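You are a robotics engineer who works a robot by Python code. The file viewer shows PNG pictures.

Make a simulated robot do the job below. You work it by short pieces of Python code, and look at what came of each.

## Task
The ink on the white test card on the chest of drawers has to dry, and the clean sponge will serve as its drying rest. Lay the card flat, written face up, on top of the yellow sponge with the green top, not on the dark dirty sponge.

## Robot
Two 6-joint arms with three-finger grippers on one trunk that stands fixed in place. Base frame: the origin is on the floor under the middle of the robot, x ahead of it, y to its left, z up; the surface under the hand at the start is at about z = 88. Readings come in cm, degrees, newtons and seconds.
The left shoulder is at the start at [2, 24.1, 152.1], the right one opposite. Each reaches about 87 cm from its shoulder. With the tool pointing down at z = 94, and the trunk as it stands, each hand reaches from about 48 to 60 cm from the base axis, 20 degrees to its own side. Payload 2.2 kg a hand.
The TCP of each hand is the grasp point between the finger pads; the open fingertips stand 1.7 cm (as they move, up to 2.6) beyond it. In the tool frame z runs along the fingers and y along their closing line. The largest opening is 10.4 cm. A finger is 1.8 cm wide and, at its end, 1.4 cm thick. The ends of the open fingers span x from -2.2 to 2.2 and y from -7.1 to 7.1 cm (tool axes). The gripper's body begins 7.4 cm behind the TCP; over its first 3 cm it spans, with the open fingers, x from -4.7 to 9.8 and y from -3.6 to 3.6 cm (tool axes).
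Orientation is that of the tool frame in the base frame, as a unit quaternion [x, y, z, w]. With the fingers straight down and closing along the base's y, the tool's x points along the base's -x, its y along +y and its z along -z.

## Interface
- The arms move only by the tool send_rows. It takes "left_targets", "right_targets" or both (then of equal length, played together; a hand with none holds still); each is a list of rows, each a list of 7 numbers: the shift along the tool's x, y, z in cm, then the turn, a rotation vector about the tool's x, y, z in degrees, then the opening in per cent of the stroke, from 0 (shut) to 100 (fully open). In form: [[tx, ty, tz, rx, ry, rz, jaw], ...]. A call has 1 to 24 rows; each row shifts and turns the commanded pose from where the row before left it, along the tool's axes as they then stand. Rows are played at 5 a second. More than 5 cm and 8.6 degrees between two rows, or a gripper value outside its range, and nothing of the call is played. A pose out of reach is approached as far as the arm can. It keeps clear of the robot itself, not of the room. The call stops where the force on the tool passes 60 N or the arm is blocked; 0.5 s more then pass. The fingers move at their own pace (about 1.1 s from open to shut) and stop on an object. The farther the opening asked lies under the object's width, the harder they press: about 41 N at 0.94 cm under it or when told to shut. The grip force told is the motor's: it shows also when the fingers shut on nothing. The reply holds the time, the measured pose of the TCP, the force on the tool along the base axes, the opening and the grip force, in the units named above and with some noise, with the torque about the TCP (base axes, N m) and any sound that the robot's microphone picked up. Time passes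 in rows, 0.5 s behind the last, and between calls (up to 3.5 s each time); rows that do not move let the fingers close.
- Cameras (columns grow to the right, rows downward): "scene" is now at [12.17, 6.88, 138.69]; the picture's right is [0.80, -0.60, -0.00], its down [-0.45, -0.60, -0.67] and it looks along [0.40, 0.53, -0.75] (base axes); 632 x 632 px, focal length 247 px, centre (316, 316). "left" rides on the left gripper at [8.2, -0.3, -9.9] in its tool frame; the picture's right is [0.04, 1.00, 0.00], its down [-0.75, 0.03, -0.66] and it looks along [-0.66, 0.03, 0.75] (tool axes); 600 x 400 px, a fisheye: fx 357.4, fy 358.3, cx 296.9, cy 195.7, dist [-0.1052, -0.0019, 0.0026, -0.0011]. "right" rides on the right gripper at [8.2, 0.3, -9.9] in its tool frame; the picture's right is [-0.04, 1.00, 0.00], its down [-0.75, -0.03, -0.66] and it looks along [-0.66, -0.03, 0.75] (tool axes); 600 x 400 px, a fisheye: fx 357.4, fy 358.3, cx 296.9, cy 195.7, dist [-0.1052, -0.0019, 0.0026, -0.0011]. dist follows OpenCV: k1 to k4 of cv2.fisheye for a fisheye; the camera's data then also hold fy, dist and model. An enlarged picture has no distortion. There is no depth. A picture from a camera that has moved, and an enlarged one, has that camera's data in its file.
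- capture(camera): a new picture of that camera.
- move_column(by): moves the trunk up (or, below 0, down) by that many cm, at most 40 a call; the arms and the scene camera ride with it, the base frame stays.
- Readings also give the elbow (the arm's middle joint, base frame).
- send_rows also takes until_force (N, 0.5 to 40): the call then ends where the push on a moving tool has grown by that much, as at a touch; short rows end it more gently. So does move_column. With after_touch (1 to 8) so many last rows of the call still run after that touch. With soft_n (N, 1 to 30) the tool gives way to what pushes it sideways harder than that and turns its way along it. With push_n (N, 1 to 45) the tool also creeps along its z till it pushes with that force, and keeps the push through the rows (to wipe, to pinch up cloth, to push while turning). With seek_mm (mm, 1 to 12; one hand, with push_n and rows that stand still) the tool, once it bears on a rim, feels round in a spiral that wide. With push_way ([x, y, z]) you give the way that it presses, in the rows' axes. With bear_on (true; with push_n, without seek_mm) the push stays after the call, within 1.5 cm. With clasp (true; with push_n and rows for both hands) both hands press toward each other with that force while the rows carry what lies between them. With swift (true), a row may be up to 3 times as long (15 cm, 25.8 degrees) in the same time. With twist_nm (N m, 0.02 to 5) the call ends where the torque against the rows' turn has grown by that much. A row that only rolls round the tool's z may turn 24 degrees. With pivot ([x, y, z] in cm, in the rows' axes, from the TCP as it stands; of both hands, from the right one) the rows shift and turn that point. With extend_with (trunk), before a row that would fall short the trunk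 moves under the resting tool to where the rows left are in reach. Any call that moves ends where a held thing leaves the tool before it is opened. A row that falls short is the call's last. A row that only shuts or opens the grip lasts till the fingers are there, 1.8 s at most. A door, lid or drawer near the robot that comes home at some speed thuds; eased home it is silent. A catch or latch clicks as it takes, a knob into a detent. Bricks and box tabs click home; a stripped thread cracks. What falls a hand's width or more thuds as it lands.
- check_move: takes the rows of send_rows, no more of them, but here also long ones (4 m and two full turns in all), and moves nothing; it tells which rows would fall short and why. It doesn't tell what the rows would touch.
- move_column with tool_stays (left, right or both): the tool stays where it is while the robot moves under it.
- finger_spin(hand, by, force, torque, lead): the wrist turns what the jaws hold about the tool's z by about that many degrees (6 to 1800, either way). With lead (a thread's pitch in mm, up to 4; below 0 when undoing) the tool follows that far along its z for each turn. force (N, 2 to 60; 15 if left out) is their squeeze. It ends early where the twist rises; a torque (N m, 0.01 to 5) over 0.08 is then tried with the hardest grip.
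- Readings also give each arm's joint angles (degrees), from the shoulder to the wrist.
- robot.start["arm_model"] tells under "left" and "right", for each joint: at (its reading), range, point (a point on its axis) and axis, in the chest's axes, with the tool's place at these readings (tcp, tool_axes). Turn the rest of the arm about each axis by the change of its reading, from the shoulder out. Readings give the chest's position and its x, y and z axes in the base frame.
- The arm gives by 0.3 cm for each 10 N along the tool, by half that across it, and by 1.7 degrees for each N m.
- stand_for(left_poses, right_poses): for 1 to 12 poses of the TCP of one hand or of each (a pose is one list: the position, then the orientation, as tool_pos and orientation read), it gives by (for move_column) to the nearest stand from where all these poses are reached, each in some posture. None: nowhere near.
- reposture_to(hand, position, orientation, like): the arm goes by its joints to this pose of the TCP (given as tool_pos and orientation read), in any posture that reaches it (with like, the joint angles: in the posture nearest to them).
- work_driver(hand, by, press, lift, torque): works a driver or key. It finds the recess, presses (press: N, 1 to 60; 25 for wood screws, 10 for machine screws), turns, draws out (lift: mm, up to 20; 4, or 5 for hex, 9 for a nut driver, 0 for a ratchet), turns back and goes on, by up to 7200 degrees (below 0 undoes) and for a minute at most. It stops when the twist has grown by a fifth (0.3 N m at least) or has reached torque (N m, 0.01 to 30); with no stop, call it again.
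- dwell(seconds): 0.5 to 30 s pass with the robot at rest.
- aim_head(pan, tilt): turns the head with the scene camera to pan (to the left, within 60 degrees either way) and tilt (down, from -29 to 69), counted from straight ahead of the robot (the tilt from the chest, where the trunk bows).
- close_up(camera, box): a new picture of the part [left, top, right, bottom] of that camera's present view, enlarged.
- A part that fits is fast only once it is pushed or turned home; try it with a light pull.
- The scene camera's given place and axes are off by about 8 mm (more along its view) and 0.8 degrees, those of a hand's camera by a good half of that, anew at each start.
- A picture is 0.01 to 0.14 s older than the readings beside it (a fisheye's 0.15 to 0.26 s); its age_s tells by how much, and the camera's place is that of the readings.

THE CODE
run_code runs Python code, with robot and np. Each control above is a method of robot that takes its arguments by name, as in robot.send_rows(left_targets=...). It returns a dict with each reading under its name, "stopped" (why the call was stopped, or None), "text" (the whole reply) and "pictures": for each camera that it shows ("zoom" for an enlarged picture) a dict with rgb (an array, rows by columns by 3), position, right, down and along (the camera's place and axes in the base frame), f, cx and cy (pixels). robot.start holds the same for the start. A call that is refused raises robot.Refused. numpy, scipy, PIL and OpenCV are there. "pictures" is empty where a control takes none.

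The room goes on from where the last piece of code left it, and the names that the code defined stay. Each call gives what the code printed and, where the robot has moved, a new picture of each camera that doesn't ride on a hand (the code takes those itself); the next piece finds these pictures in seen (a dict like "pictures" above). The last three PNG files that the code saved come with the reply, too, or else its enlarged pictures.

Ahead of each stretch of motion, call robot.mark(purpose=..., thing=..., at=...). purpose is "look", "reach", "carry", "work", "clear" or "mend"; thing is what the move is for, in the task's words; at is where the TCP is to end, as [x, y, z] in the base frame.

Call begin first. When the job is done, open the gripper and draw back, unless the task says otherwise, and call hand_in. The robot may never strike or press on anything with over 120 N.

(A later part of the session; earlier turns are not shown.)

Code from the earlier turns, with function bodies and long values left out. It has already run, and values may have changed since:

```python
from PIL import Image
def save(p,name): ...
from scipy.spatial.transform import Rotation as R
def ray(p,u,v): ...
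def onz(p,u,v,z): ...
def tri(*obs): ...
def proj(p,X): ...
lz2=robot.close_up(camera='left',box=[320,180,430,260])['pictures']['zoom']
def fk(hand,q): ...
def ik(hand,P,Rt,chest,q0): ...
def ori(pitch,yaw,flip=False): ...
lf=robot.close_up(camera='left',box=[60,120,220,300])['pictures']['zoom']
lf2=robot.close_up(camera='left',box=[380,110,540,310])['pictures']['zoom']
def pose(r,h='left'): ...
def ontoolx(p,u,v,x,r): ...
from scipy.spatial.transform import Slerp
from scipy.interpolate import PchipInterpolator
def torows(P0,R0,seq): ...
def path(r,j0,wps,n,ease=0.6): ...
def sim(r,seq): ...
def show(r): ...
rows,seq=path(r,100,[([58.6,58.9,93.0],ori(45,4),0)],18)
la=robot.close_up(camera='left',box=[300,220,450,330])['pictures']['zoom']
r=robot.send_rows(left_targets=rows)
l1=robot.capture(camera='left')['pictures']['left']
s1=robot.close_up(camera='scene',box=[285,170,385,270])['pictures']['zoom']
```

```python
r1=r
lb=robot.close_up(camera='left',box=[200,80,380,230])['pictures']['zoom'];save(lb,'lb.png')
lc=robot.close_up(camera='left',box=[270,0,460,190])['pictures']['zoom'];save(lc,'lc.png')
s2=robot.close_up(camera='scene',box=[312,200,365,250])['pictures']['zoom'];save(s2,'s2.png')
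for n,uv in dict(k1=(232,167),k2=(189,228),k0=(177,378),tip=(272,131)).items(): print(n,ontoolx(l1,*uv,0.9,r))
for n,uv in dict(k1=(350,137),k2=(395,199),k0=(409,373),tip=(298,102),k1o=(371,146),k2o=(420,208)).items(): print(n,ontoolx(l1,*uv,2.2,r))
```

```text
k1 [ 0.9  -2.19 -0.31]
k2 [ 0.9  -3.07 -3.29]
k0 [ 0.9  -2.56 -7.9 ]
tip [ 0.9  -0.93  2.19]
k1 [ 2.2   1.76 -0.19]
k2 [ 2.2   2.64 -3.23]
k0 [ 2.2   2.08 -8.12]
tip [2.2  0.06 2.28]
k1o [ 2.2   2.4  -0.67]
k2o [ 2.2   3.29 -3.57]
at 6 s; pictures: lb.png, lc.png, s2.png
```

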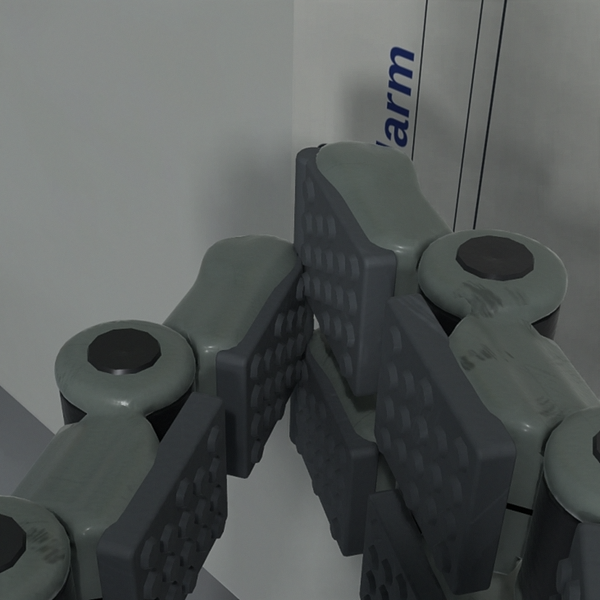

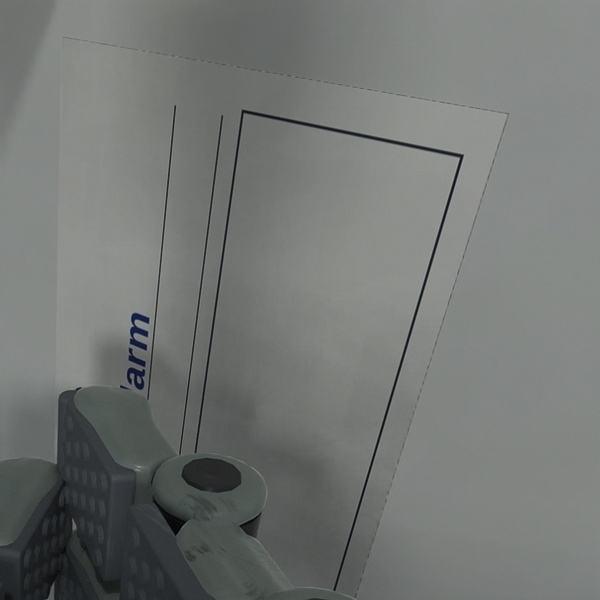

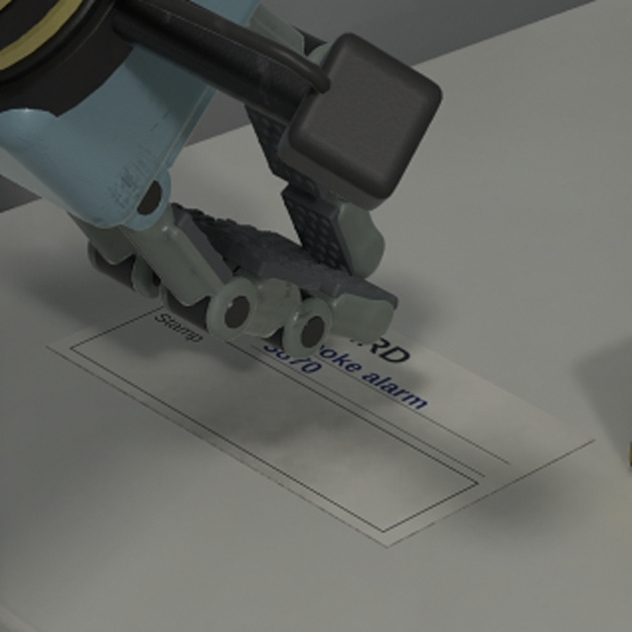

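```python
for n,a,b,c,d in [('c3',(548,370),(64,411),(62,37),(595,440)),('c4',(384,465),(70,231),(508,114),(387,547)),('b4',(382,451),(88,242),(462,156),(384,531)),('b3',(458,407),(83,325),(243,111),(478,483))]:
    print(n,tri((lz2,*b),(lc,*c)),tri((s2,*d),(lc,*c)),onz(lc,*c,88),onz(s2,*d,88))
for n,uv in dict(padtip=(297,155),tip=(330,143),tipo=(385,143),tipo2=(411,160),padbot=(365,255),k1o=(567,280)).items(): print(n,ontoolx(lb,*uv,2.2,r))
print('edge',[onz(l1,*uv,88) for uv in [(455,382),(530,321),(598,240)]])
print('edge la',[onz(la,*uv,88) for uv in [(0,55),(400,64)]])
print('edge s1',[onz(s1,*uv,88) for uv in [(0,358),(150,495),(300,632)]])
```

```text
c3 (array([64.57, 52.89, 88.15]), [np.float64(0.03630948482583958), np.float64(0.03630948482583449)]) (array([64.25, 52.92, 88.23]), [np.float64(0.1952879711714097), np.float64(0.19528797117141058)]) [64.75 52.96 88.  ] [64.24 53.08 88.  ]
c4 (array([56.72, 52.23, 88.25]), [np.float64(0.029036372228624995), np.float64(0.02903637222863719)]) (array([56.68, 52.34, 88.14]), [np.float64(0.09616182666615798), np.float64(0.09616182666617169)]) [56.81 52.31 88.  ] [56.75 52.54 88.  ]
b4 (array([57.05, 52.78, 88.34]), [np.float64(0.027222194406747887), np.float64(0.027222194406745975)]) (array([57.05, 52.9 , 88.16]), [np.float64(0.08374123089985167), np.float64(0.0837412308998593)]) [57.19 52.89 88.  ] [57.16 53.12 88.  ]
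b3 (array([60.48, 53.04, 88.34]), [np.float64(0.050303101226606785), np.float64(0.050303101226602906)]) (array([60.47, 53.19, 88.15]), [np.float64(0.1386499251833452), np.float64(0.13864992518333732)]) [60.73 53.18 88.  ] [60.48 53.36 88.  ]
padtip [ 2.2  -0.31  1.9 ]
tip [2.2  0.08 2.24]
tipo [2.2  0.75 2.3 ]
tipo2 [2.2  1.04 1.88]
padbot [ 2.2   0.43 -0.3 ]
k1o [ 2.2   2.48 -0.64]
edge [array([46.82, 70.95, 88.  ]), array([47.03, 62.07, 88.  ]), array([47.23, 56.16, 88.  ])]
edge la [array([47.69, 47.04, 88.  ]), array([47.6 , 59.15, 88.  ])]
edge s1 [array([48.36, 71.57, 88.  ]), array([47.26, 57.11, 88.  ]), array([46.36, 45.37, 88.  ])]
at 6 s; pictures: none, as the robot has not moved
```

```python
P,Rt=pose(r)
robot.mark(purpose='reach',thing='white test card',at=[58.7,58.8,90.5])
zs=[92.4,91.8,91.35,91.1]+list(np.arange(90.98,89.9,-0.11))
seq=[(np.array([58.7,58.8,z]),Rt,0) for z in zs]
r=robot.send_rows(left_targets=torows(P,Rt,seq),until_force=3);print(r['text'])
lb=robot.close_up(camera='left',box=[230,20,430,200])['pictures']['zoom'];save(lb,'lb.png')
s2=robot.close_up(camera='scene',box=[312,200,365,250])['pictures']['zoom'];save(s2,'s2.png')
```

```text
time_s: 9.4
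left_tool_pos: [58.71, 58.97, 90.36]
left_orientation: [0.675, -0.63, 0.261, -0.282]
left_force: [0.5, 0.3, 2.4]
left_wrist_torque: [-0.03, -0.04, -0.01]
left_grip_width: 0.02
left_grasp_force: 29.2
left_joint angles: [27.7, 33.6, 0.0, 38.7, 60.2, -33.8, 48.4]
left_elbow: [17.89, 43.13, 116.94]
right_tool_pos: [51.59, -24.13, 100.63]
right_orientation: [0.0, 1.0, 0.0, 0.0]
right_force: [-0.6, 0.2, 0.9]
right_wrist_torque: [-0.01, -0.04, 0.0]
right_grip_width: 10.38
right_grasp_force: 0.2
right_joint angles: [28.7, 0.0, 0.0, 84.5, 0.0, -113.1, 0.0]
right_elbow: [21.4, -23.98, 112.06]
left joints allow a turn about the tool's z of: [220.0, -120.0]
trunk travel left (down, up): [-60.2, 14.0]
chest position: [0.32, -0.06, 140.91]
chest axes: [[1.0, 0.0, -0.0046], [0.0, 1.0, 0.0001], [0.0046, -0.0001, 1.0]]
head pan, tilt: [53.2, 48.2]
stopped in row 14 (left hand): the force on the tool changed by as much as was asked; the commanded pose now lies on the row's line, as far along as the tool got
at 9 s; pictures: scene, lb.png, s2.png
```

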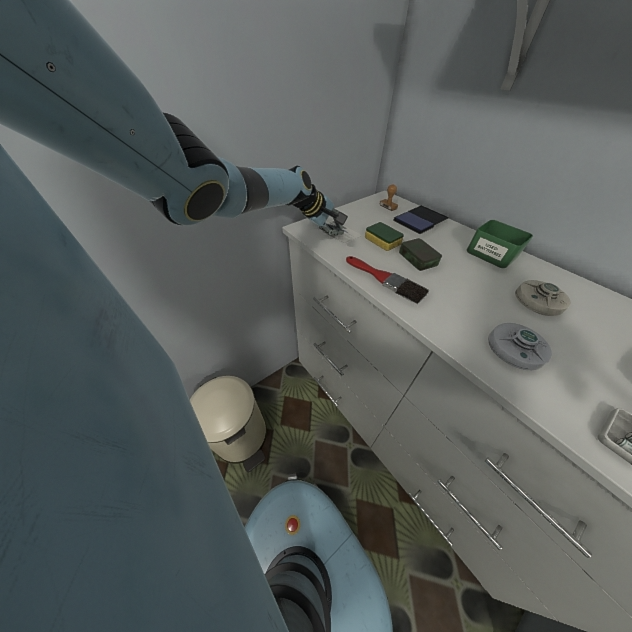

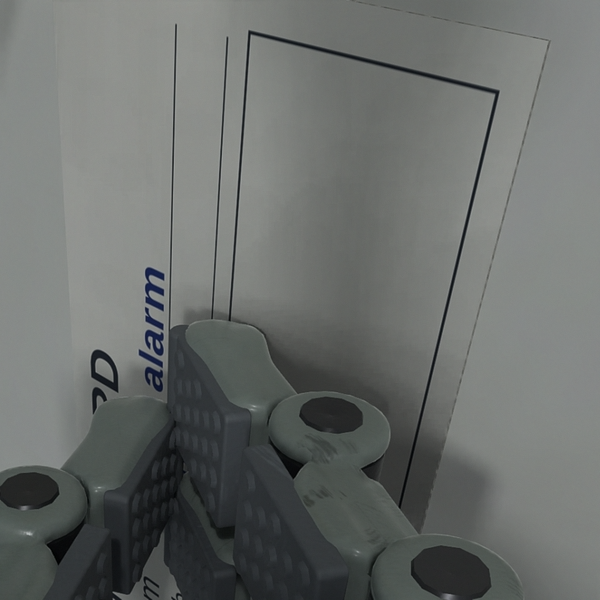

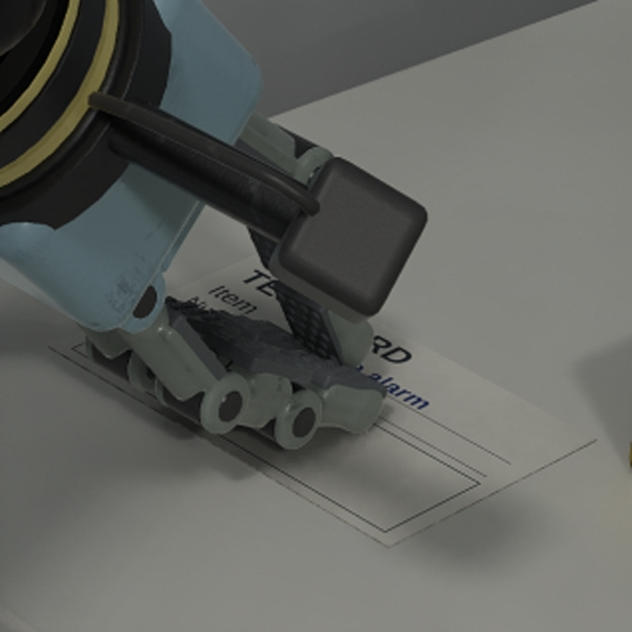

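```python
P,Rt=pose(r);lb_touch=lb;r_touch=r
robot.mark(purpose='work',thing='white test card',at=[47.3,58.9,90.3])
rows,seq=path(r,0,[([56.2,58.95,P[2]],ori(45,3.1),0)],5,ease=0.4)
r=robot.send_rows(left_targets=rows,push_n=4,push_way=[0,0.707,0.707]);print(r['text'])
lb=robot.close_up(camera='left',box=[230,20,430,200])['pictures']['zoom'];save(lb,'lb.png')
s1=robot.close_up(camera='scene',box=[285,190,365,270])['pictures']['zoom'];save(s1,'s1.png')
```

```text
time_s: 10.8
left_tool_pos: [56.13, 59.01, 90.32]
left_orientation: [0.671, -0.634, 0.265, -0.277]
left_force: [0.2, 0.1, 3.5]
left_wrist_torque: [0.03, -0.04, 0.02]
left_grip_width: 0.02
left_grasp_force: 29.1
left_joint angles: [20.2, 36.0, 0.0, 47.7, 61.7, -34.8, 52.4]
left_elbow: [14.45, 44.0, 116.03]
right_tool_pos: [51.58, -24.13, 100.63]
right_orientation: [0.0, 1.0, 0.0, 0.0]
right_force: [-0.4, 0.2, 0.1]
right_wrist_torque: [0.03, -0.01, -0.01]
right_grip_width: 10.38
right_grasp_force: 0.0
right_joint angles: [28.8, 0.0, 0.0, 84.5, 0.0, -113.1, 0.0]
right_elbow: [21.4, -23.98, 112.06]
left joints allow a turn about the tool's z of: [220.0, -120.0]
trunk travel left (down, up): [-60.2, 14.0]
chest position: [0.31, -0.06, 140.91]
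chest axes: [[1.0, 0.0, -0.0045], [0.0, 1.0, 0.0001], [0.0045, -0.0001, 1.0]]
head pan, tilt: [53.2, 48.2]
at 11 s; pictures: scene, lb.png, s1.png
```

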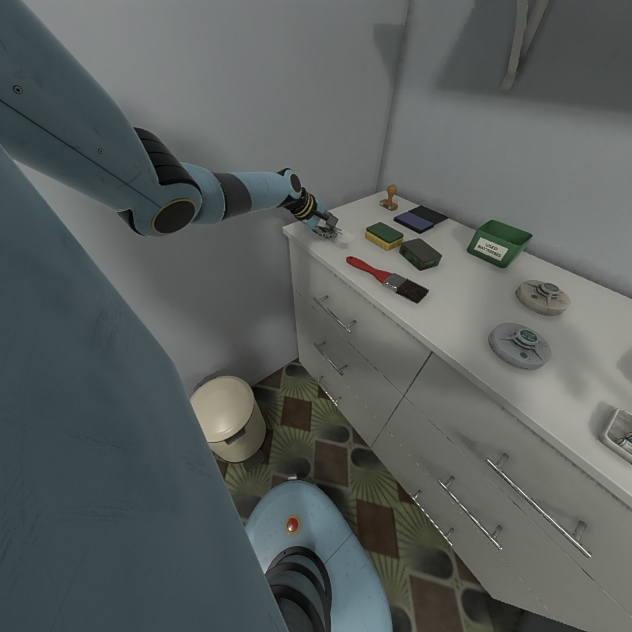

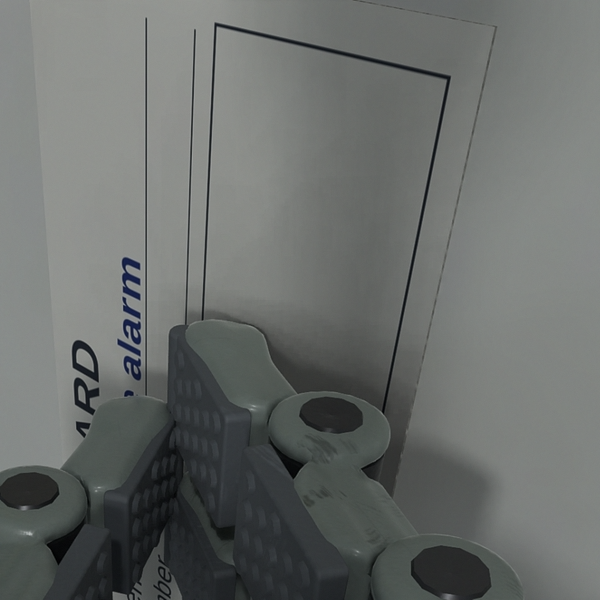

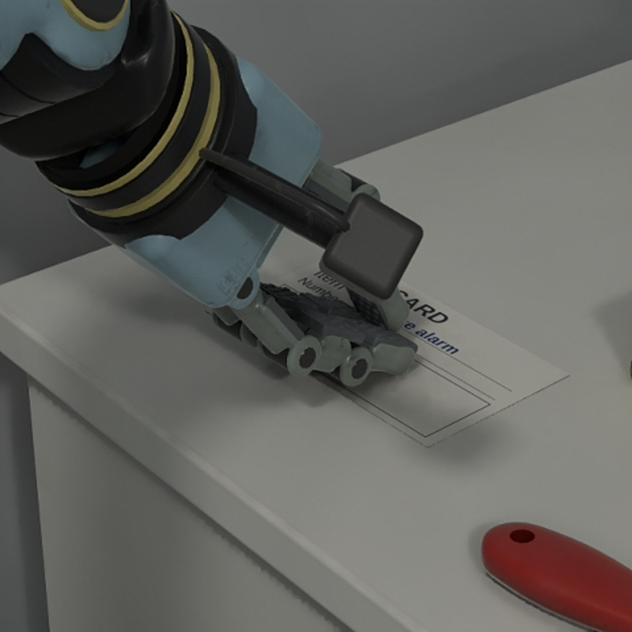

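```python
print('before',onz(lb_touch,549,41,88.05),onz(lb_touch,498,92,88.05),onz(lb_touch,250,32,88.05),onz(lb_touch,403,505,88.05))
print('after',onz(lb,496,26,88.05),onz(lb,450,77,88.05),onz(lb,216,24,88.05),onz(lb,385,412,88.05))
print(onz(s1,428,447,88),onz(s1,569,376,88))
l2=robot.capture(camera='left')['pictures']['left'];save(l2,'l2.png')
```

```text
before [56.76 52.35 88.05] [57.13 52.91 88.05] [60.61 53.17 88.05] [56.7  58.26 88.05]
after [54.84 52.37 88.05] [55.21 52.93 88.05] [58.73 53.17 88.05] [54.92 57.08 88.05]
[54.79 52.58 88.  ] [62.22 53.05 88.  ]
at 11 s; pictures: l2.png
```

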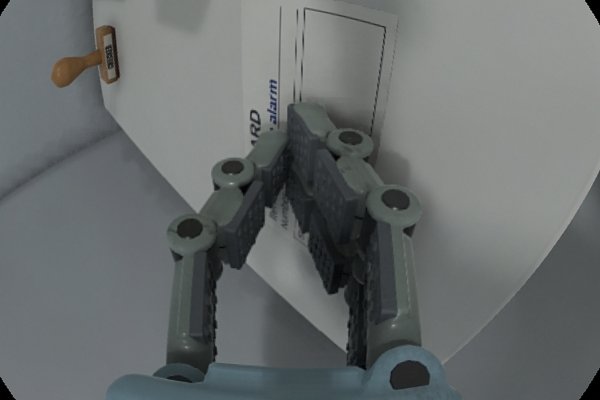

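```python
P,Rt=pose(r)
rows,seq=path(r,0,[([51.6,58.95,P[2]-0.05],ori(45,1.5),0)],9,ease=0.7)
r=robot.send_rows(left_targets=rows,push_n=7,push_way=[0,0.707,0.707]);show(r)
lb=robot.close_up(camera='left',box=[230,20,430,200])['pictures']['zoom'];save(lb,'lb.png')
s1=robot.close_up(camera='scene',box=[285,190,365,270])['pictures']['zoom'];save(s1,'s1.png')
l2=robot.capture(camera='left')['pictures']['left'];save(l2,'l2.png')
```

```text
{'stopped': None, 'time_s': 13.1, 'left_tool_pos': [51.72, 58.67, 90.4], 'left_orientation': [0.662, -0.643, 0.269, -0.276], 'left_force': [2.6, -0.8, 7.5], 'left_wrist_torque': [-0.02, -0.15, -0.04], 'left_grip_width': 0.02, 'left_grasp_force': 29.6, 'left_joint angles': [8.9, 40.3, 0.0, 59.3, 65.1, -33.7, 56.9], 'left_elbow': [9.36, 46.14, 115.76], "left joints allow a turn about the tool's z of": [230.0, -110.0], 'trunk travel left (down, up)': [-60.2, 14.0], 'chest position': [0.2, -0.05, 140.98], 'chest axes': [[1.0, 0.0, -0.0044], [0.0, 1.0, 0.0004], [0.0044, -0.0004, 1.0]], 'head pan, tilt': [53.2, 48.2]}
at 13 s; pictures: scene, lb.png, s1.png, l2.png
```

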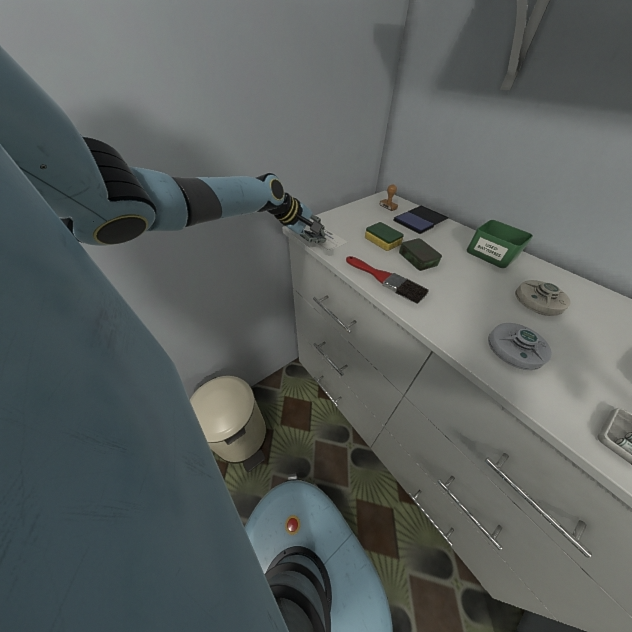

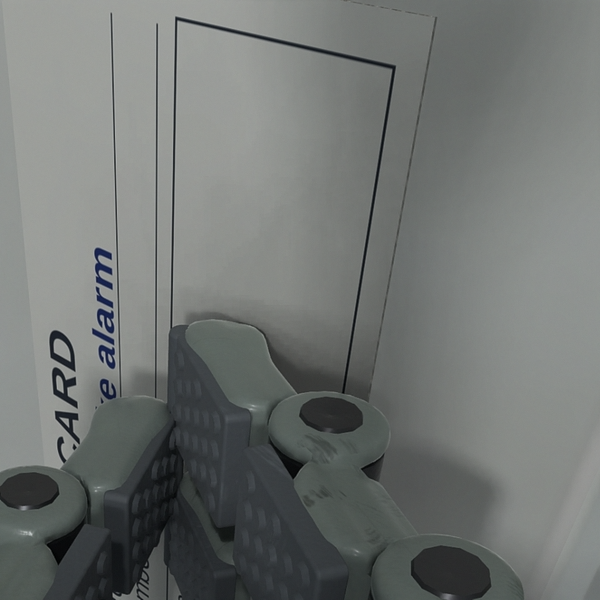

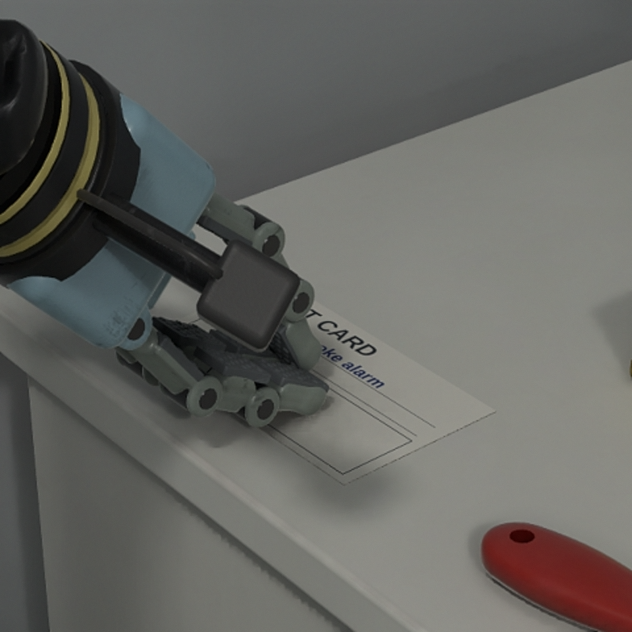

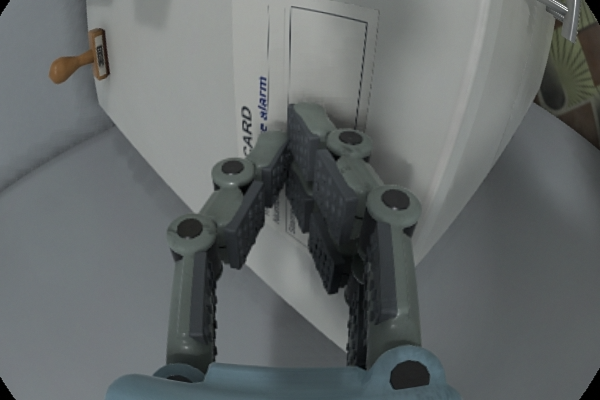

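```python
print('after',onz(lb,435,18,88.05),onz(lb,394,66,88.05),onz(lb,177,18,88.05),onz(lb,346,390,88.05))
print(onz(s1,344,485,88),onz(s1,495,410,88))
le=robot.close_up(camera='left',box=[340,0,560,220])['pictures']['zoom']
a=le['rgb'].astype(float);Image.fromarray(np.clip((a-70)*3,0,255).astype('uint8')).save('le.png')
print([onz(l2,*uv,88.05) for uv in [(487,10),(470,90),(450,150),(425,215)]])
print([onz(s1,*uv,88.0) for uv in [(100,390),(250,517),(380,627)]])
```

```text
after [50.99 52.44 88.05] [51.39 52.98 88.05] [54.89 53.15 88.05] [51.16 57.06 88.05]
[50.84 52.55 88.  ] [58.41 52.98 88.  ]
[array([47.53, 51.17, 88.05]), array([47.5 , 53.77, 88.05]), array([47.54, 55.94, 88.05]), array([47.55, 58.81, 88.05])]
[array([47.41, 62.96, 88.  ]), array([46.99, 52.99, 88.  ]), array([46.68, 45.48, 88.  ])]
at 13 s; pictures: le.png
```

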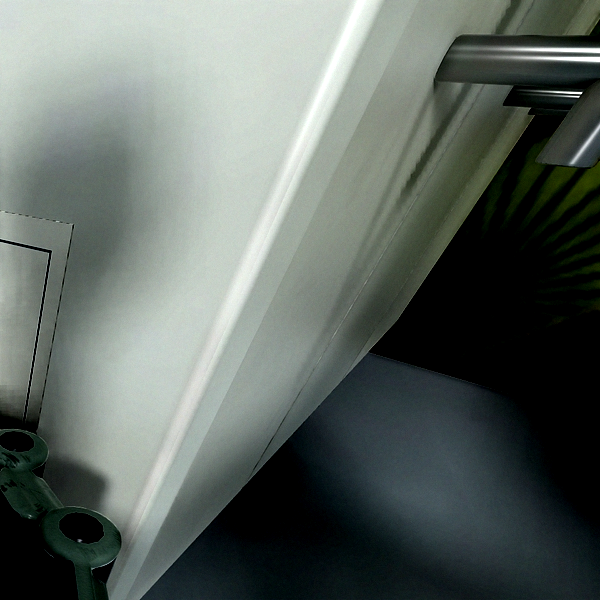

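```python
P,Rt=pose(r)
robot.mark(purpose='mend',thing='white test card',at=[53.4,58.8,90.3])
Rt2=ori(45,1.5)
seq=[(np.array([x,58.75,z]),Rt2,0) for x,z in [(51.75,90.75),(52.2,90.95),(52.9,90.95),(53.35,90.8),(53.4,90.62),(53.4,90.48),(53.4,90.36),(53.4,90.24),(53.4,90.12),(53.4,90.0),(53.4,89.9)]]
r=robot.send_rows(left_targets=torows(P,Rt,seq[:8]));show(r)
lb=robot.close_up(camera='left',box=[230,20,430,200])['pictures']['zoom'];save(lb,'lb.png')
s1=robot.close_up(camera='scene',box=[285,190,365,270])['pictures']['zoom'];save(s1,'s1.png')
```

```text
{'stopped': None, 'time_s': 15.1, 'left_tool_pos': [53.21, 59.1, 90.42], 'left_orientation': [0.66, -0.648, 0.266, -0.273], 'left_force': [-0.5, -0.9, 8.4], 'left_wrist_torque': [-0.06, -0.08, 0.01], 'left_grip_width': 0.02, 'left_grasp_force': 29.0, 'left_joint angles': [13.2, 38.9, 0.0, 54.8, 64.9, -35.1, 53.4], 'left_elbow': [11.04, 45.6, 115.54], "left joints allow a turn about the tool's z of": [220.0, -120.0], 'trunk travel left (down, up)': [-60.2, 14.0], 'chest position': [0.18, -0.06, 141.08], 'chest axes': [[1.0, -0.0002, -0.0039], [0.0002, 1.0, 0.0007], [0.0039, -0.0007, 1.0]], 'head pan, tilt': [53.2, 48.2]}
at 15 s; pictures: scene, lb.png, s1.png
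```

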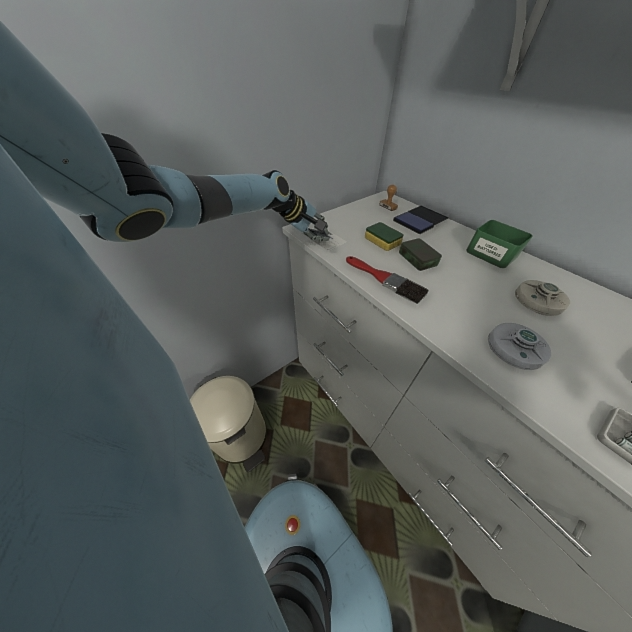

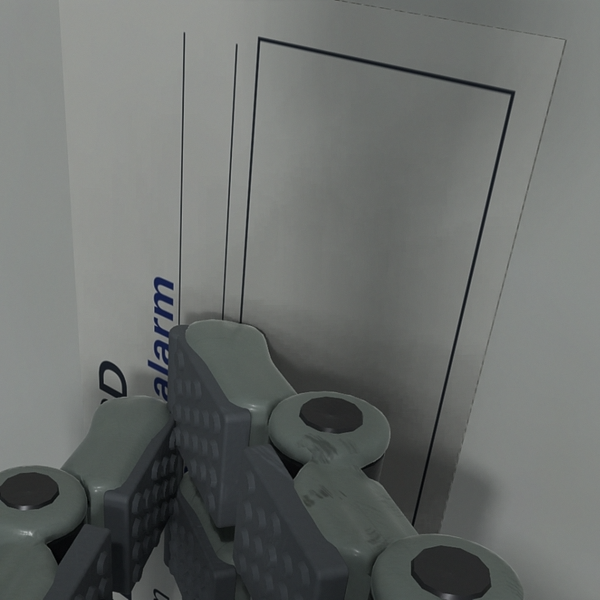

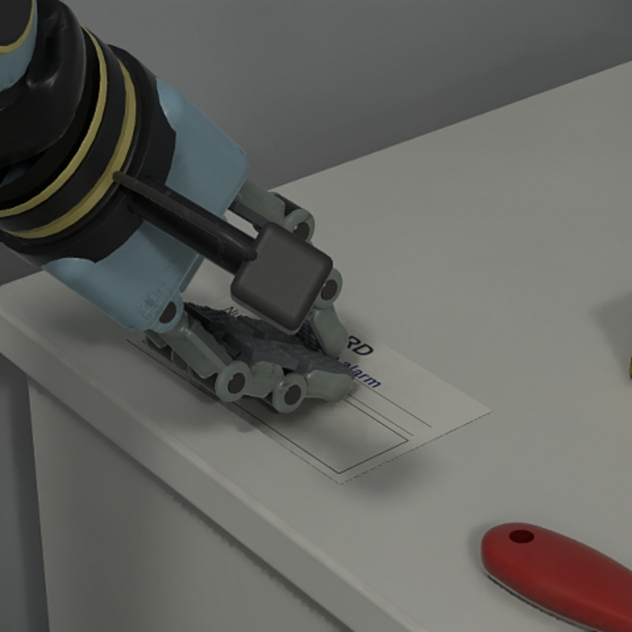

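```python
P,Rt=pose(r)
print('now',onz(lb,566,40,88.05),onz(lb,514,93,88.05),onz(lb,259,39,88.05),onz(lb,416,522,88.05))
robot.mark(purpose='work',thing='white test card',at=[47.25,59.1,90.4])
rows,seq=path(r,0,[([47.25,P[1],P[2]],Rt,0)],12,ease=0.8)
r=robot.send_rows(left_targets=rows,push_n=7,push_way=[0,0.707,0.707]);show(r)
lb=robot.close_up(camera='left',box=[230,0,430,200])['pictures']['zoom'];save(lb,'lb.png')
s1=robot.close_up(camera='scene',box=[275,200,355,280])['pictures']['zoom'];save(s1,'s1.png')
l2=robot.capture(camera='left')['pictures']['left'];save(l2,'l2.png')
```

```text
now [50.7  52.38 88.05] [51.08 52.93 88.05] [54.57 53.09 88.05] [50.83 58.47 88.05]
{'stopped': None, 'time_s': 17.8, 'left_tool_pos': [47.41, 58.9, 90.34], 'left_orientation': [0.66, -0.647, 0.266, -0.274], 'left_force': [2.3, -1.1, 6.4], 'left_wrist_torque': [-0.03, -0.13, -0.02], 'left_grip_width': 0.02, 'left_grasp_force': 29.4, 'left_joint angles': [-1.5, 44.9, 0.0, 68.1, 68.1, -30.6, 61.4], 'left_elbow': [4.44, 48.38, 116.56], "left joints allow a turn about the tool's z of": [230.0, -110.0], 'trunk travel left (down, up)': [-60.2, 14.0], 'chest position': [0.11, 0.02, 140.98], 'chest axes': [[1.0, -0.0001, -0.0044], [0.0001, 1.0, 0.0002], [0.0044, -0.0002, 1.0]], 'head pan, tilt': [53.2, 48.2]}
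at 18 s; pictures: scene, lb.png, s1.png, l2.png
```

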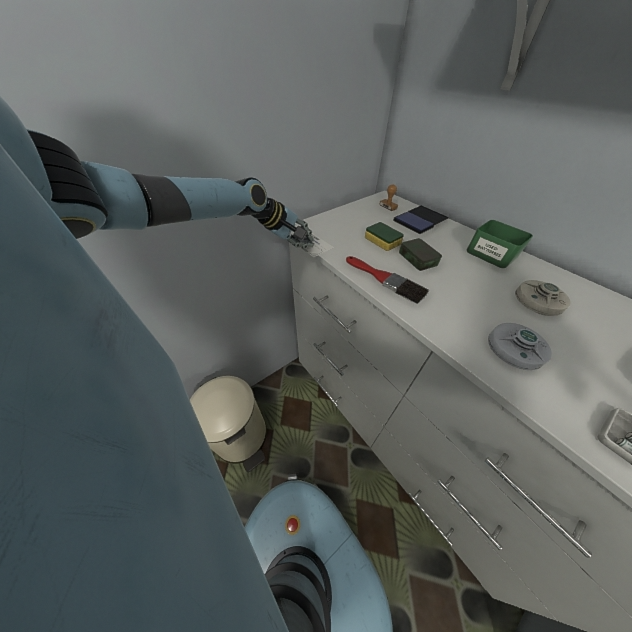

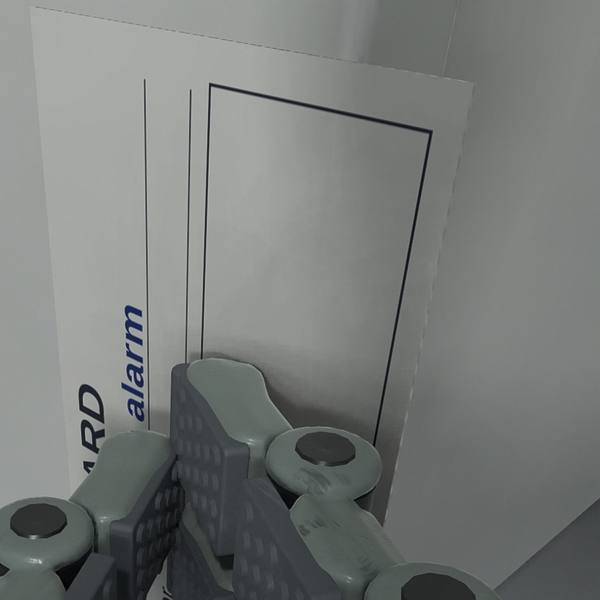

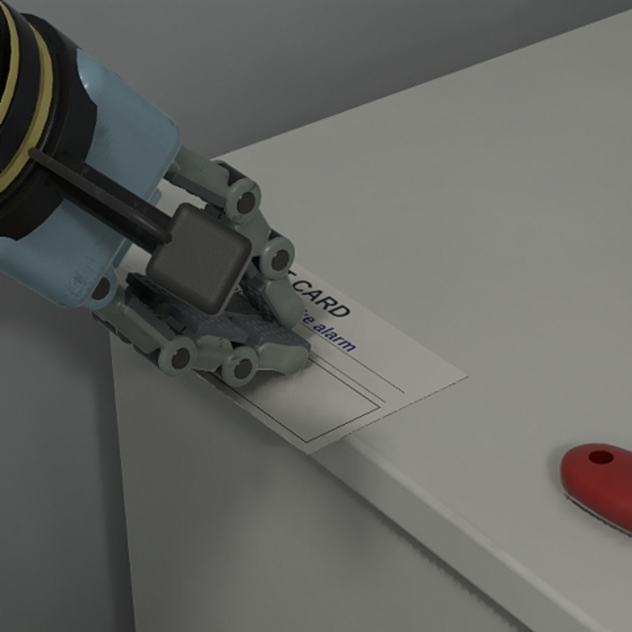

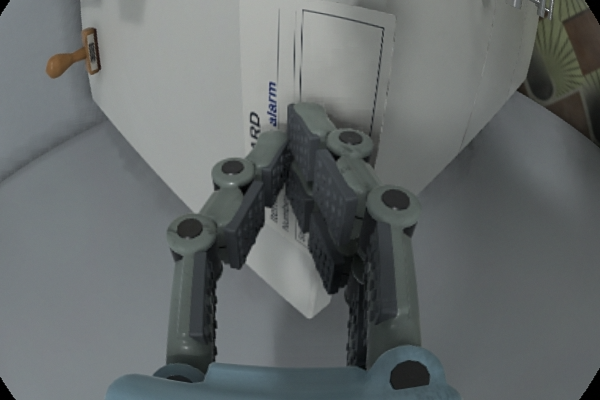

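```python
print('card',onz(lb,474,83,88.05),onz(lb,30,7,88.05),onz(lb,431,131,88.05),onz(lb,375,442,88.05))
print('edge',onz(lb,340,55,88.05),onz(lb,368,60,87.7),onz(lb,370,10,87.7))
print(onz(s1,307,455,88),onz(s1,468,377,88),onz(s1,347,435,88))
# finger outline (tool y,z) against opening, rigid turn about the base pivot
piv=np.array([2.3,-8.1]);out0=dict(padtip=(0.0,2.05),tip=(0.35,2.3),tipo=(1.0,2.3),tipo2=(1.28,1.9),padbot=(0.65,-0.3),k1=(2.0,-0.2),k2=(2.87,-3.25))
def finger(w):
    a=np.radians(34)*w/10.4;M=np.array([[np.cos(a),np.sin(a)],[-np.sin(a),np.cos(a)]])
    return {k:piv+M@(np.array(v)-piv) for k,v in out0.items()}
print(finger(10.4))
for pitch in (22,25):
  for w in (0,1,2,3):
    Rt=ori(pitch,0);f=finger(w)
    print(pitch,w,'low',{k:(Rt@np.r_[0,v])[[0,2]] for k,v in f.items()},'up',(Rt@np.r_[0,-f['padtip'][0],f['padtip'][1]])[[0,2]])
```

```text
card [45.77 52.54 88.05] [53.61 52.89 88.05] [46.16 53.08 88.05] [45.98 57.12 88.05]
edge [47.58 52.57 88.05] [47.41 52.62 87.7 ] [47.5  52.13 87.7 ]
[45.77 52.63 88.  ] [53.29 52.99 88.  ] [47.6  52.75 88.  ]
{'padtip': array([6.07, 1.6 ]), 'tip': array([6.5 , 1.61]), 'tipo': array([7.04, 1.25]), 'tipo2': array([7.05, 0.76]), 'padbot': array([ 5.29, -0.71]), 'k1': array([ 6.47, -1.38]), 'k2': array([ 5.48, -4.4 ])}
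22 0 low {'padtip': array([ 1.9 , -0.77]), 'tip': array([ 2.  , -1.19]), 'tipo': array([ 1.76, -1.79]), 'tipo2': array([ 1.28, -1.9 ]), 'padbot': array([-0.52, -0.49]), 'k1': array([-0.93, -1.78]), 'k2': array([-4.09, -1.44])} up [ 1.9  -0.77]
22 1 low {'padtip': array([ 1.79, -1.35]), 'tip': array([ 1.87, -1.77]), 'tipo': array([ 1.59, -2.36]), 'tipo2': array([ 1.11, -2.44]), 'padbot': array([-0.61, -0.94]), 'k1': array([-1.1, -2.2]), 'k2': array([-4.23, -1.68])} up [ 2.23 -0.27]
22 2 low {'padtip': array([ 1.64, -1.93]), 'tip': array([ 1.7 , -2.35]), 'tipo': array([ 1.39, -2.92]), 'tipo2': array([ 0.9 , -2.98]), 'padbot': array([-0.73, -1.38]), 'k1': array([-1.29, -2.61]), 'k2': array([-4.38, -1.92])} up [2.52 0.24]
22 3 low {'padtip': array([ 1.47, -2.49]), 'tip': array([ 1.49, -2.92]), 'tipo': array([ 1.15, -3.47]), 'tipo2': array([ 0.66, -3.5 ]), 'padbot': array([-0.87, -1.81]), 'k1': array([-1.5 , -3.01]), 'k2': array([-4.55, -2.14])} up [2.79 0.78]
25 0 low {'padtip': array([ 1.86, -0.87]), 'tip': array([ 1.94, -1.29]), 'tipo': array([ 1.66, -1.88]), 'tipo2': array([ 1.18, -1.96]), 'padbot': array([-0.55, -0.46]), 'k1': array([-1.03, -1.73]), 'k2': array([-4.16, -1.23])} up [ 1.86 -0.87]
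25 1 low {'padtip': array([ 1.72, -1.44]), 'tip': array([ 1.77, -1.87]), 'tipo': array([ 1.46, -2.44]), 'tipo2': array([ 0.98, -2.5 ]), 'padbot': array([-0.66, -0.9 ]), 'k1': array([-1.21, -2.14]), 'k2': array([-4.31, -1.46])} up [ 2.21 -0.39]
25 2 low {'padtip': array([ 1.54, -2.01]), 'tip': array([ 1.57, -2.44]), 'tipo': array([ 1.23, -2.99]), 'tipo2': array([ 0.74, -3.02]), 'padbot': array([-0.8 , -1.33]), 'k1': array([-1.42, -2.54]), 'k2': array([-4.48, -1.68])} up [2.53 0.11]
25 3 low {'padtip': array([ 1.33, -2.57]), 'tip': array([ 1.34, -3.  ]), 'tipo': array([ 0.97, -3.53]), 'tipo2': array([ 0.48, -3.53]), 'padbot': array([-0.97, -1.76]), 'k1': array([-1.66, -2.92]), 'k2': array([-4.66, -1.9 ])} up [2.82 0.63]
at 18 s; pictures: none, as the robot has not moved
```

```python
P,Rt=pose(r)
wp=[(47.3,91.0,44.5,0),(46.7,91.6,42.5,0),(45.7,91.9,39.5,0),(44.6,91.9,36.5,4),(43.6,91.6,33.5,10),(43.0,91.0,31,16),(42.7,90.3,28.5,22),(42.7,89.6,26.5,25),(42.9,89.2,25.4,25),(43.3,89.05,25,25)]
seq=[(np.array([x,58.9,z]),ori(p,1.3+1.3*(i+1)/len(wp)),j) for i,(x,z,p,j) in enumerate(wp)]
sim(r,seq);rows=torows(P,Rt,seq);print(robot.check_move(left_targets=rows)['text'])
```

```text
[47.3 58.9 91. ] 0 [ -3.  46.   0.  70.  68. -30.  63.] 0.0 [  4.  49. 117.]
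[46.7 58.9 91.6] 0 [ -5.  47.   0.  72.  70. -27.  64.] 0.0 [  3.  49. 117.]
[45.7 58.9 91.9] 0 [ -9.  48.   0.  74.  75. -22.  61.] 0.0 [  1.  50. 118.]
[44.6 58.9 91.9] 4 [-13.  49.   0.  75.  83. -17.  55.] 0.0 [  0.  50. 118.]
[43.6 58.9 91.6] 10 [-15.  48.   0.  75.  97. -13.  40.] 0.0 [ -1.  50. 118.]
[43.  58.9 91. ] 16 [-16.  47.   0.  73. 116. -11.  20.] 0.0 [ -1.  49. 118.]
[42.7 58.9 90.3] 22 [-15.  46.   0.  71. 137. -12.  -2.] 0.0 [ -1.  49. 117.]
[42.7 58.9 89.6] 25 [-14.  44.   0.  68. 149. -14. -15.] 0.0 [ -1.  48. 116.]
[42.9 58.9 89.2] 25 [-13.  43.   0.  66. 153. -15. -21.] 0.0 [ -1.  47. 116.]
[43.3  58.9  89.05] 25 [-12.  42.   0.  65. 153. -16. -21.] 0.0 [ -0.  47. 115.]
every row is in reach
at 18 s; pictures: scene
```

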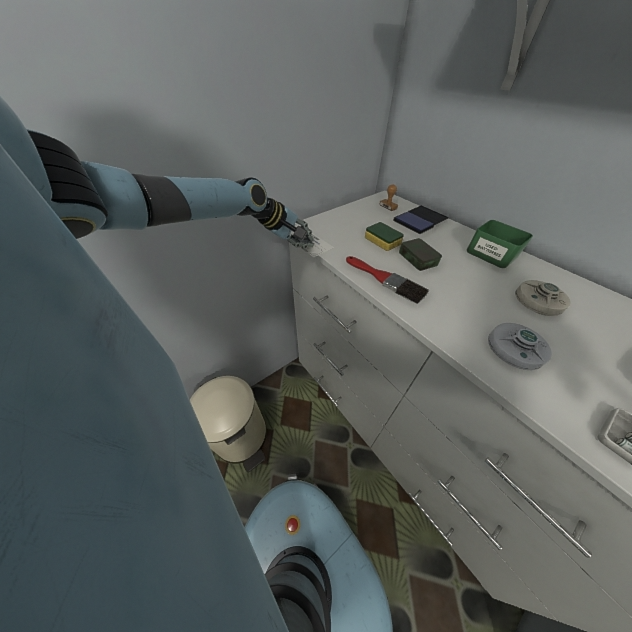

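```python
W=np.array([(P[0],P[2],45,0)]+wp);u=np.array([1,2,3,4,4.7,5.3,5.9,6.5,7.1,7.9,8.9,10])
Wi=PchipInterpolator(np.arange(11),W)(u)
seq=[(np.array([x,58.85,z]),ori(p,1.3+0.13*k),j) for k,(x,z,p,j) in zip(u,Wi)]
robot.mark(purpose='reach',thing='white test card',at=[45.3,58.9,89.05])
r=robot.send_rows(left_targets=torows(P+[-0.1,0.1,-0.15],Rt,seq));show(r)
lb=robot.close_up(camera='left',box=[190,20,410,220])['pictures']['zoom'];save(lb,'lb.png')
s1=robot.close_up(camera='scene',box=[265,205,345,285])['pictures']['zoom'];save(s1,'s1.png')
l2=robot.capture(camera='left')['pictures']['left'];save(l2,'l2.png')
```

```text
{'stopped': None, 'time_s': 20.6, 'left_tool_pos': [43.21, 58.75, 89.01], 'left_orientation': [0.612, -0.583, 0.369, -0.387], 'left_force': [0.1, 0.1, -0.2], 'left_wrist_torque': [-0.01, -0.01, 0.02], 'left_grip_width': 2.62, 'left_grasp_force': 0.0, 'left_joint angles': [-12.1, 42.2, 0.0, 65.5, 152.2, -14.8, -20.5], 'left_elbow': [-0.62, 46.92, 115.46], "left joints allow a turn about the tool's z of": [150.0, -190.0], 'trunk travel left (down, up)': [-60.2, 14.0], 'chest position': [0.07, -0.03, 141.05], 'chest axes': [[1.0, 0.0, -0.0046], [0.0, 1.0, -0.0002], [0.0046, 0.0002, 1.0]], 'head pan, tilt': [53.2, 48.2]}
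at 21 s; pictures: scene, lb.png, s1.png, l2.png
```

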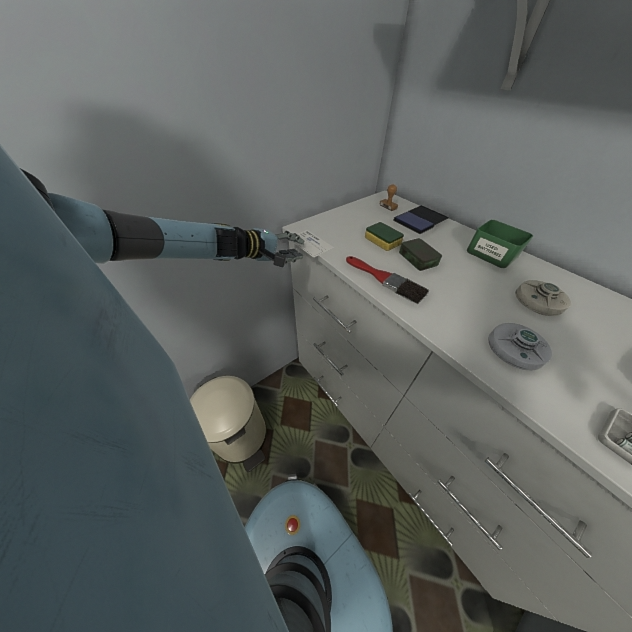

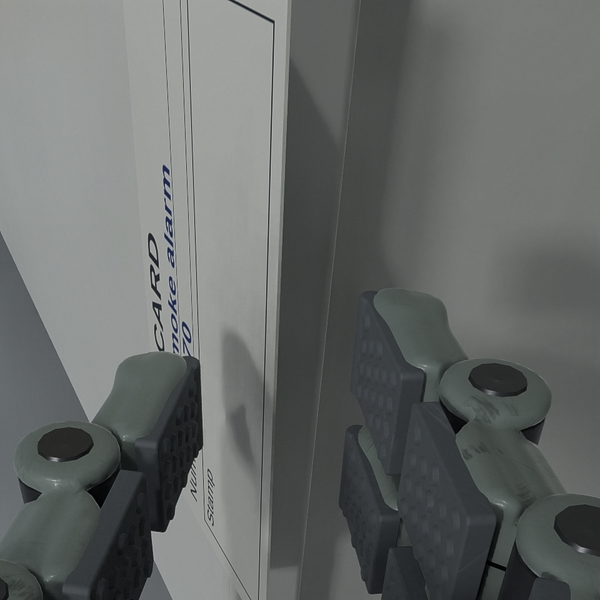

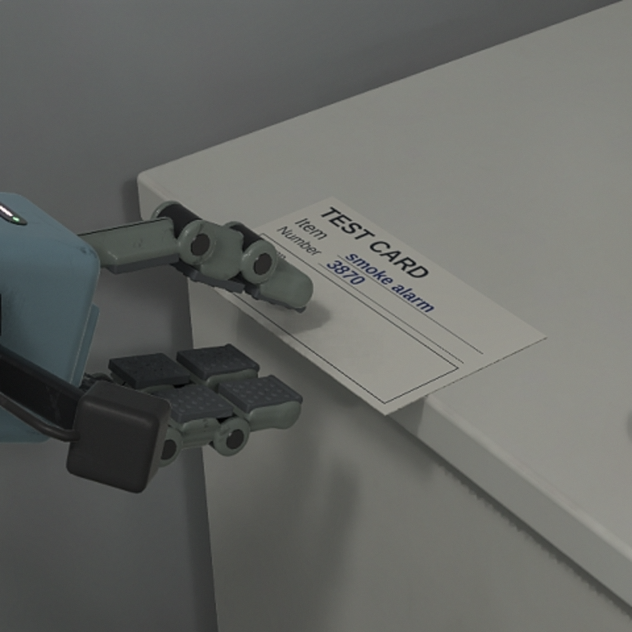

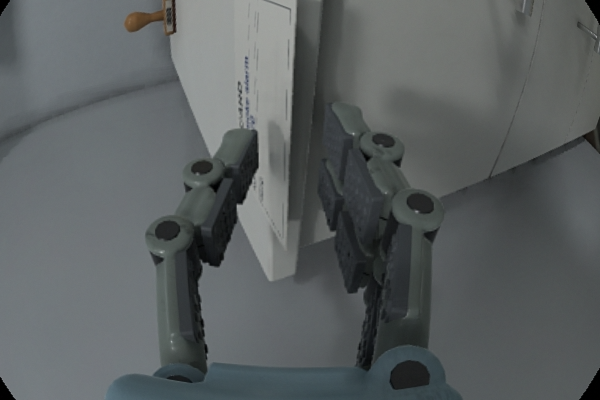

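```python
print(onz(s1,333,196,88),onz(s1,546,337,88),onz(s1,386,415,88),onz(lb,279,300,88.05),onz(lb,274,22,88.05))
P,Rt=pose(r);Rg=ori(25,2.6)
robot.mark(purpose='reach',thing='white test card',at=[45.2,58.85,90.0])
seq=[(np.array([x,58.85,z]),Rg,j) for x,z,j in [(43.7,89.03,25),(44.4,89.15,25),(44.95,89.35,25),(45.2,89.6,20),(45.2,89.8,14),(45.2,89.95,7),(45.2,90.05,0),(45.2,90.05,0),(45.2,90.05,0)]]
r=robot.send_rows(left_targets=torows(P,Rt,seq));show(r)
lb=robot.close_up(camera='left',box=[190,0,410,220])['pictures']['zoom'];save(lb,'lb.png')
s1=robot.close_up(camera='scene',box=[265,205,345,285])['pictures']['zoom'];save(s1,'s1.png')
l2=robot.capture(camera='left')['pictures']['left'];save(l2,'l2.png')
```

```text
[52.86 65.75 88.  ] [53.26 53.04 88.  ] [45.77 52.66 88.  ] [45.62 56.97 88.05] [46.28 53.06 88.05]
{'stopped': None, 'time_s': 23.0, 'left_tool_pos': [45.09, 59.1, 90.18], 'left_orientation': [0.608, -0.583, 0.375, -0.388], 'left_force': [0.3, 0.3, 0.8], 'left_mean force': [-0.08, -0.15, 0.5], 'left_wrist_torque': [-0.01, -0.07, -0.03], 'left_grip_width': 0.16, 'left_grasp_force': 36.8, 'left_joint angles': [-9.2, 42.3, 0.0, 64.4, 145.2, -15.5, -14.1], 'left_elbow': [0.89, 47.17, 115.51], "left joints allow a turn about the tool's z of": [160.0, -180.0], 'trunk travel left (down, up)': [-60.2, 14.0], 'chest position': [0.06, -0.04, 141.05], 'chest axes': [[1.0, 0.0, -0.0046], [0.0, 1.0, -0.0001], [0.0046, 0.0001, 1.0]], 'head pan, tilt': [53.2, 48.2]}
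at 23 s; pictures: scene, lb.png, s1.png, l2.png
```

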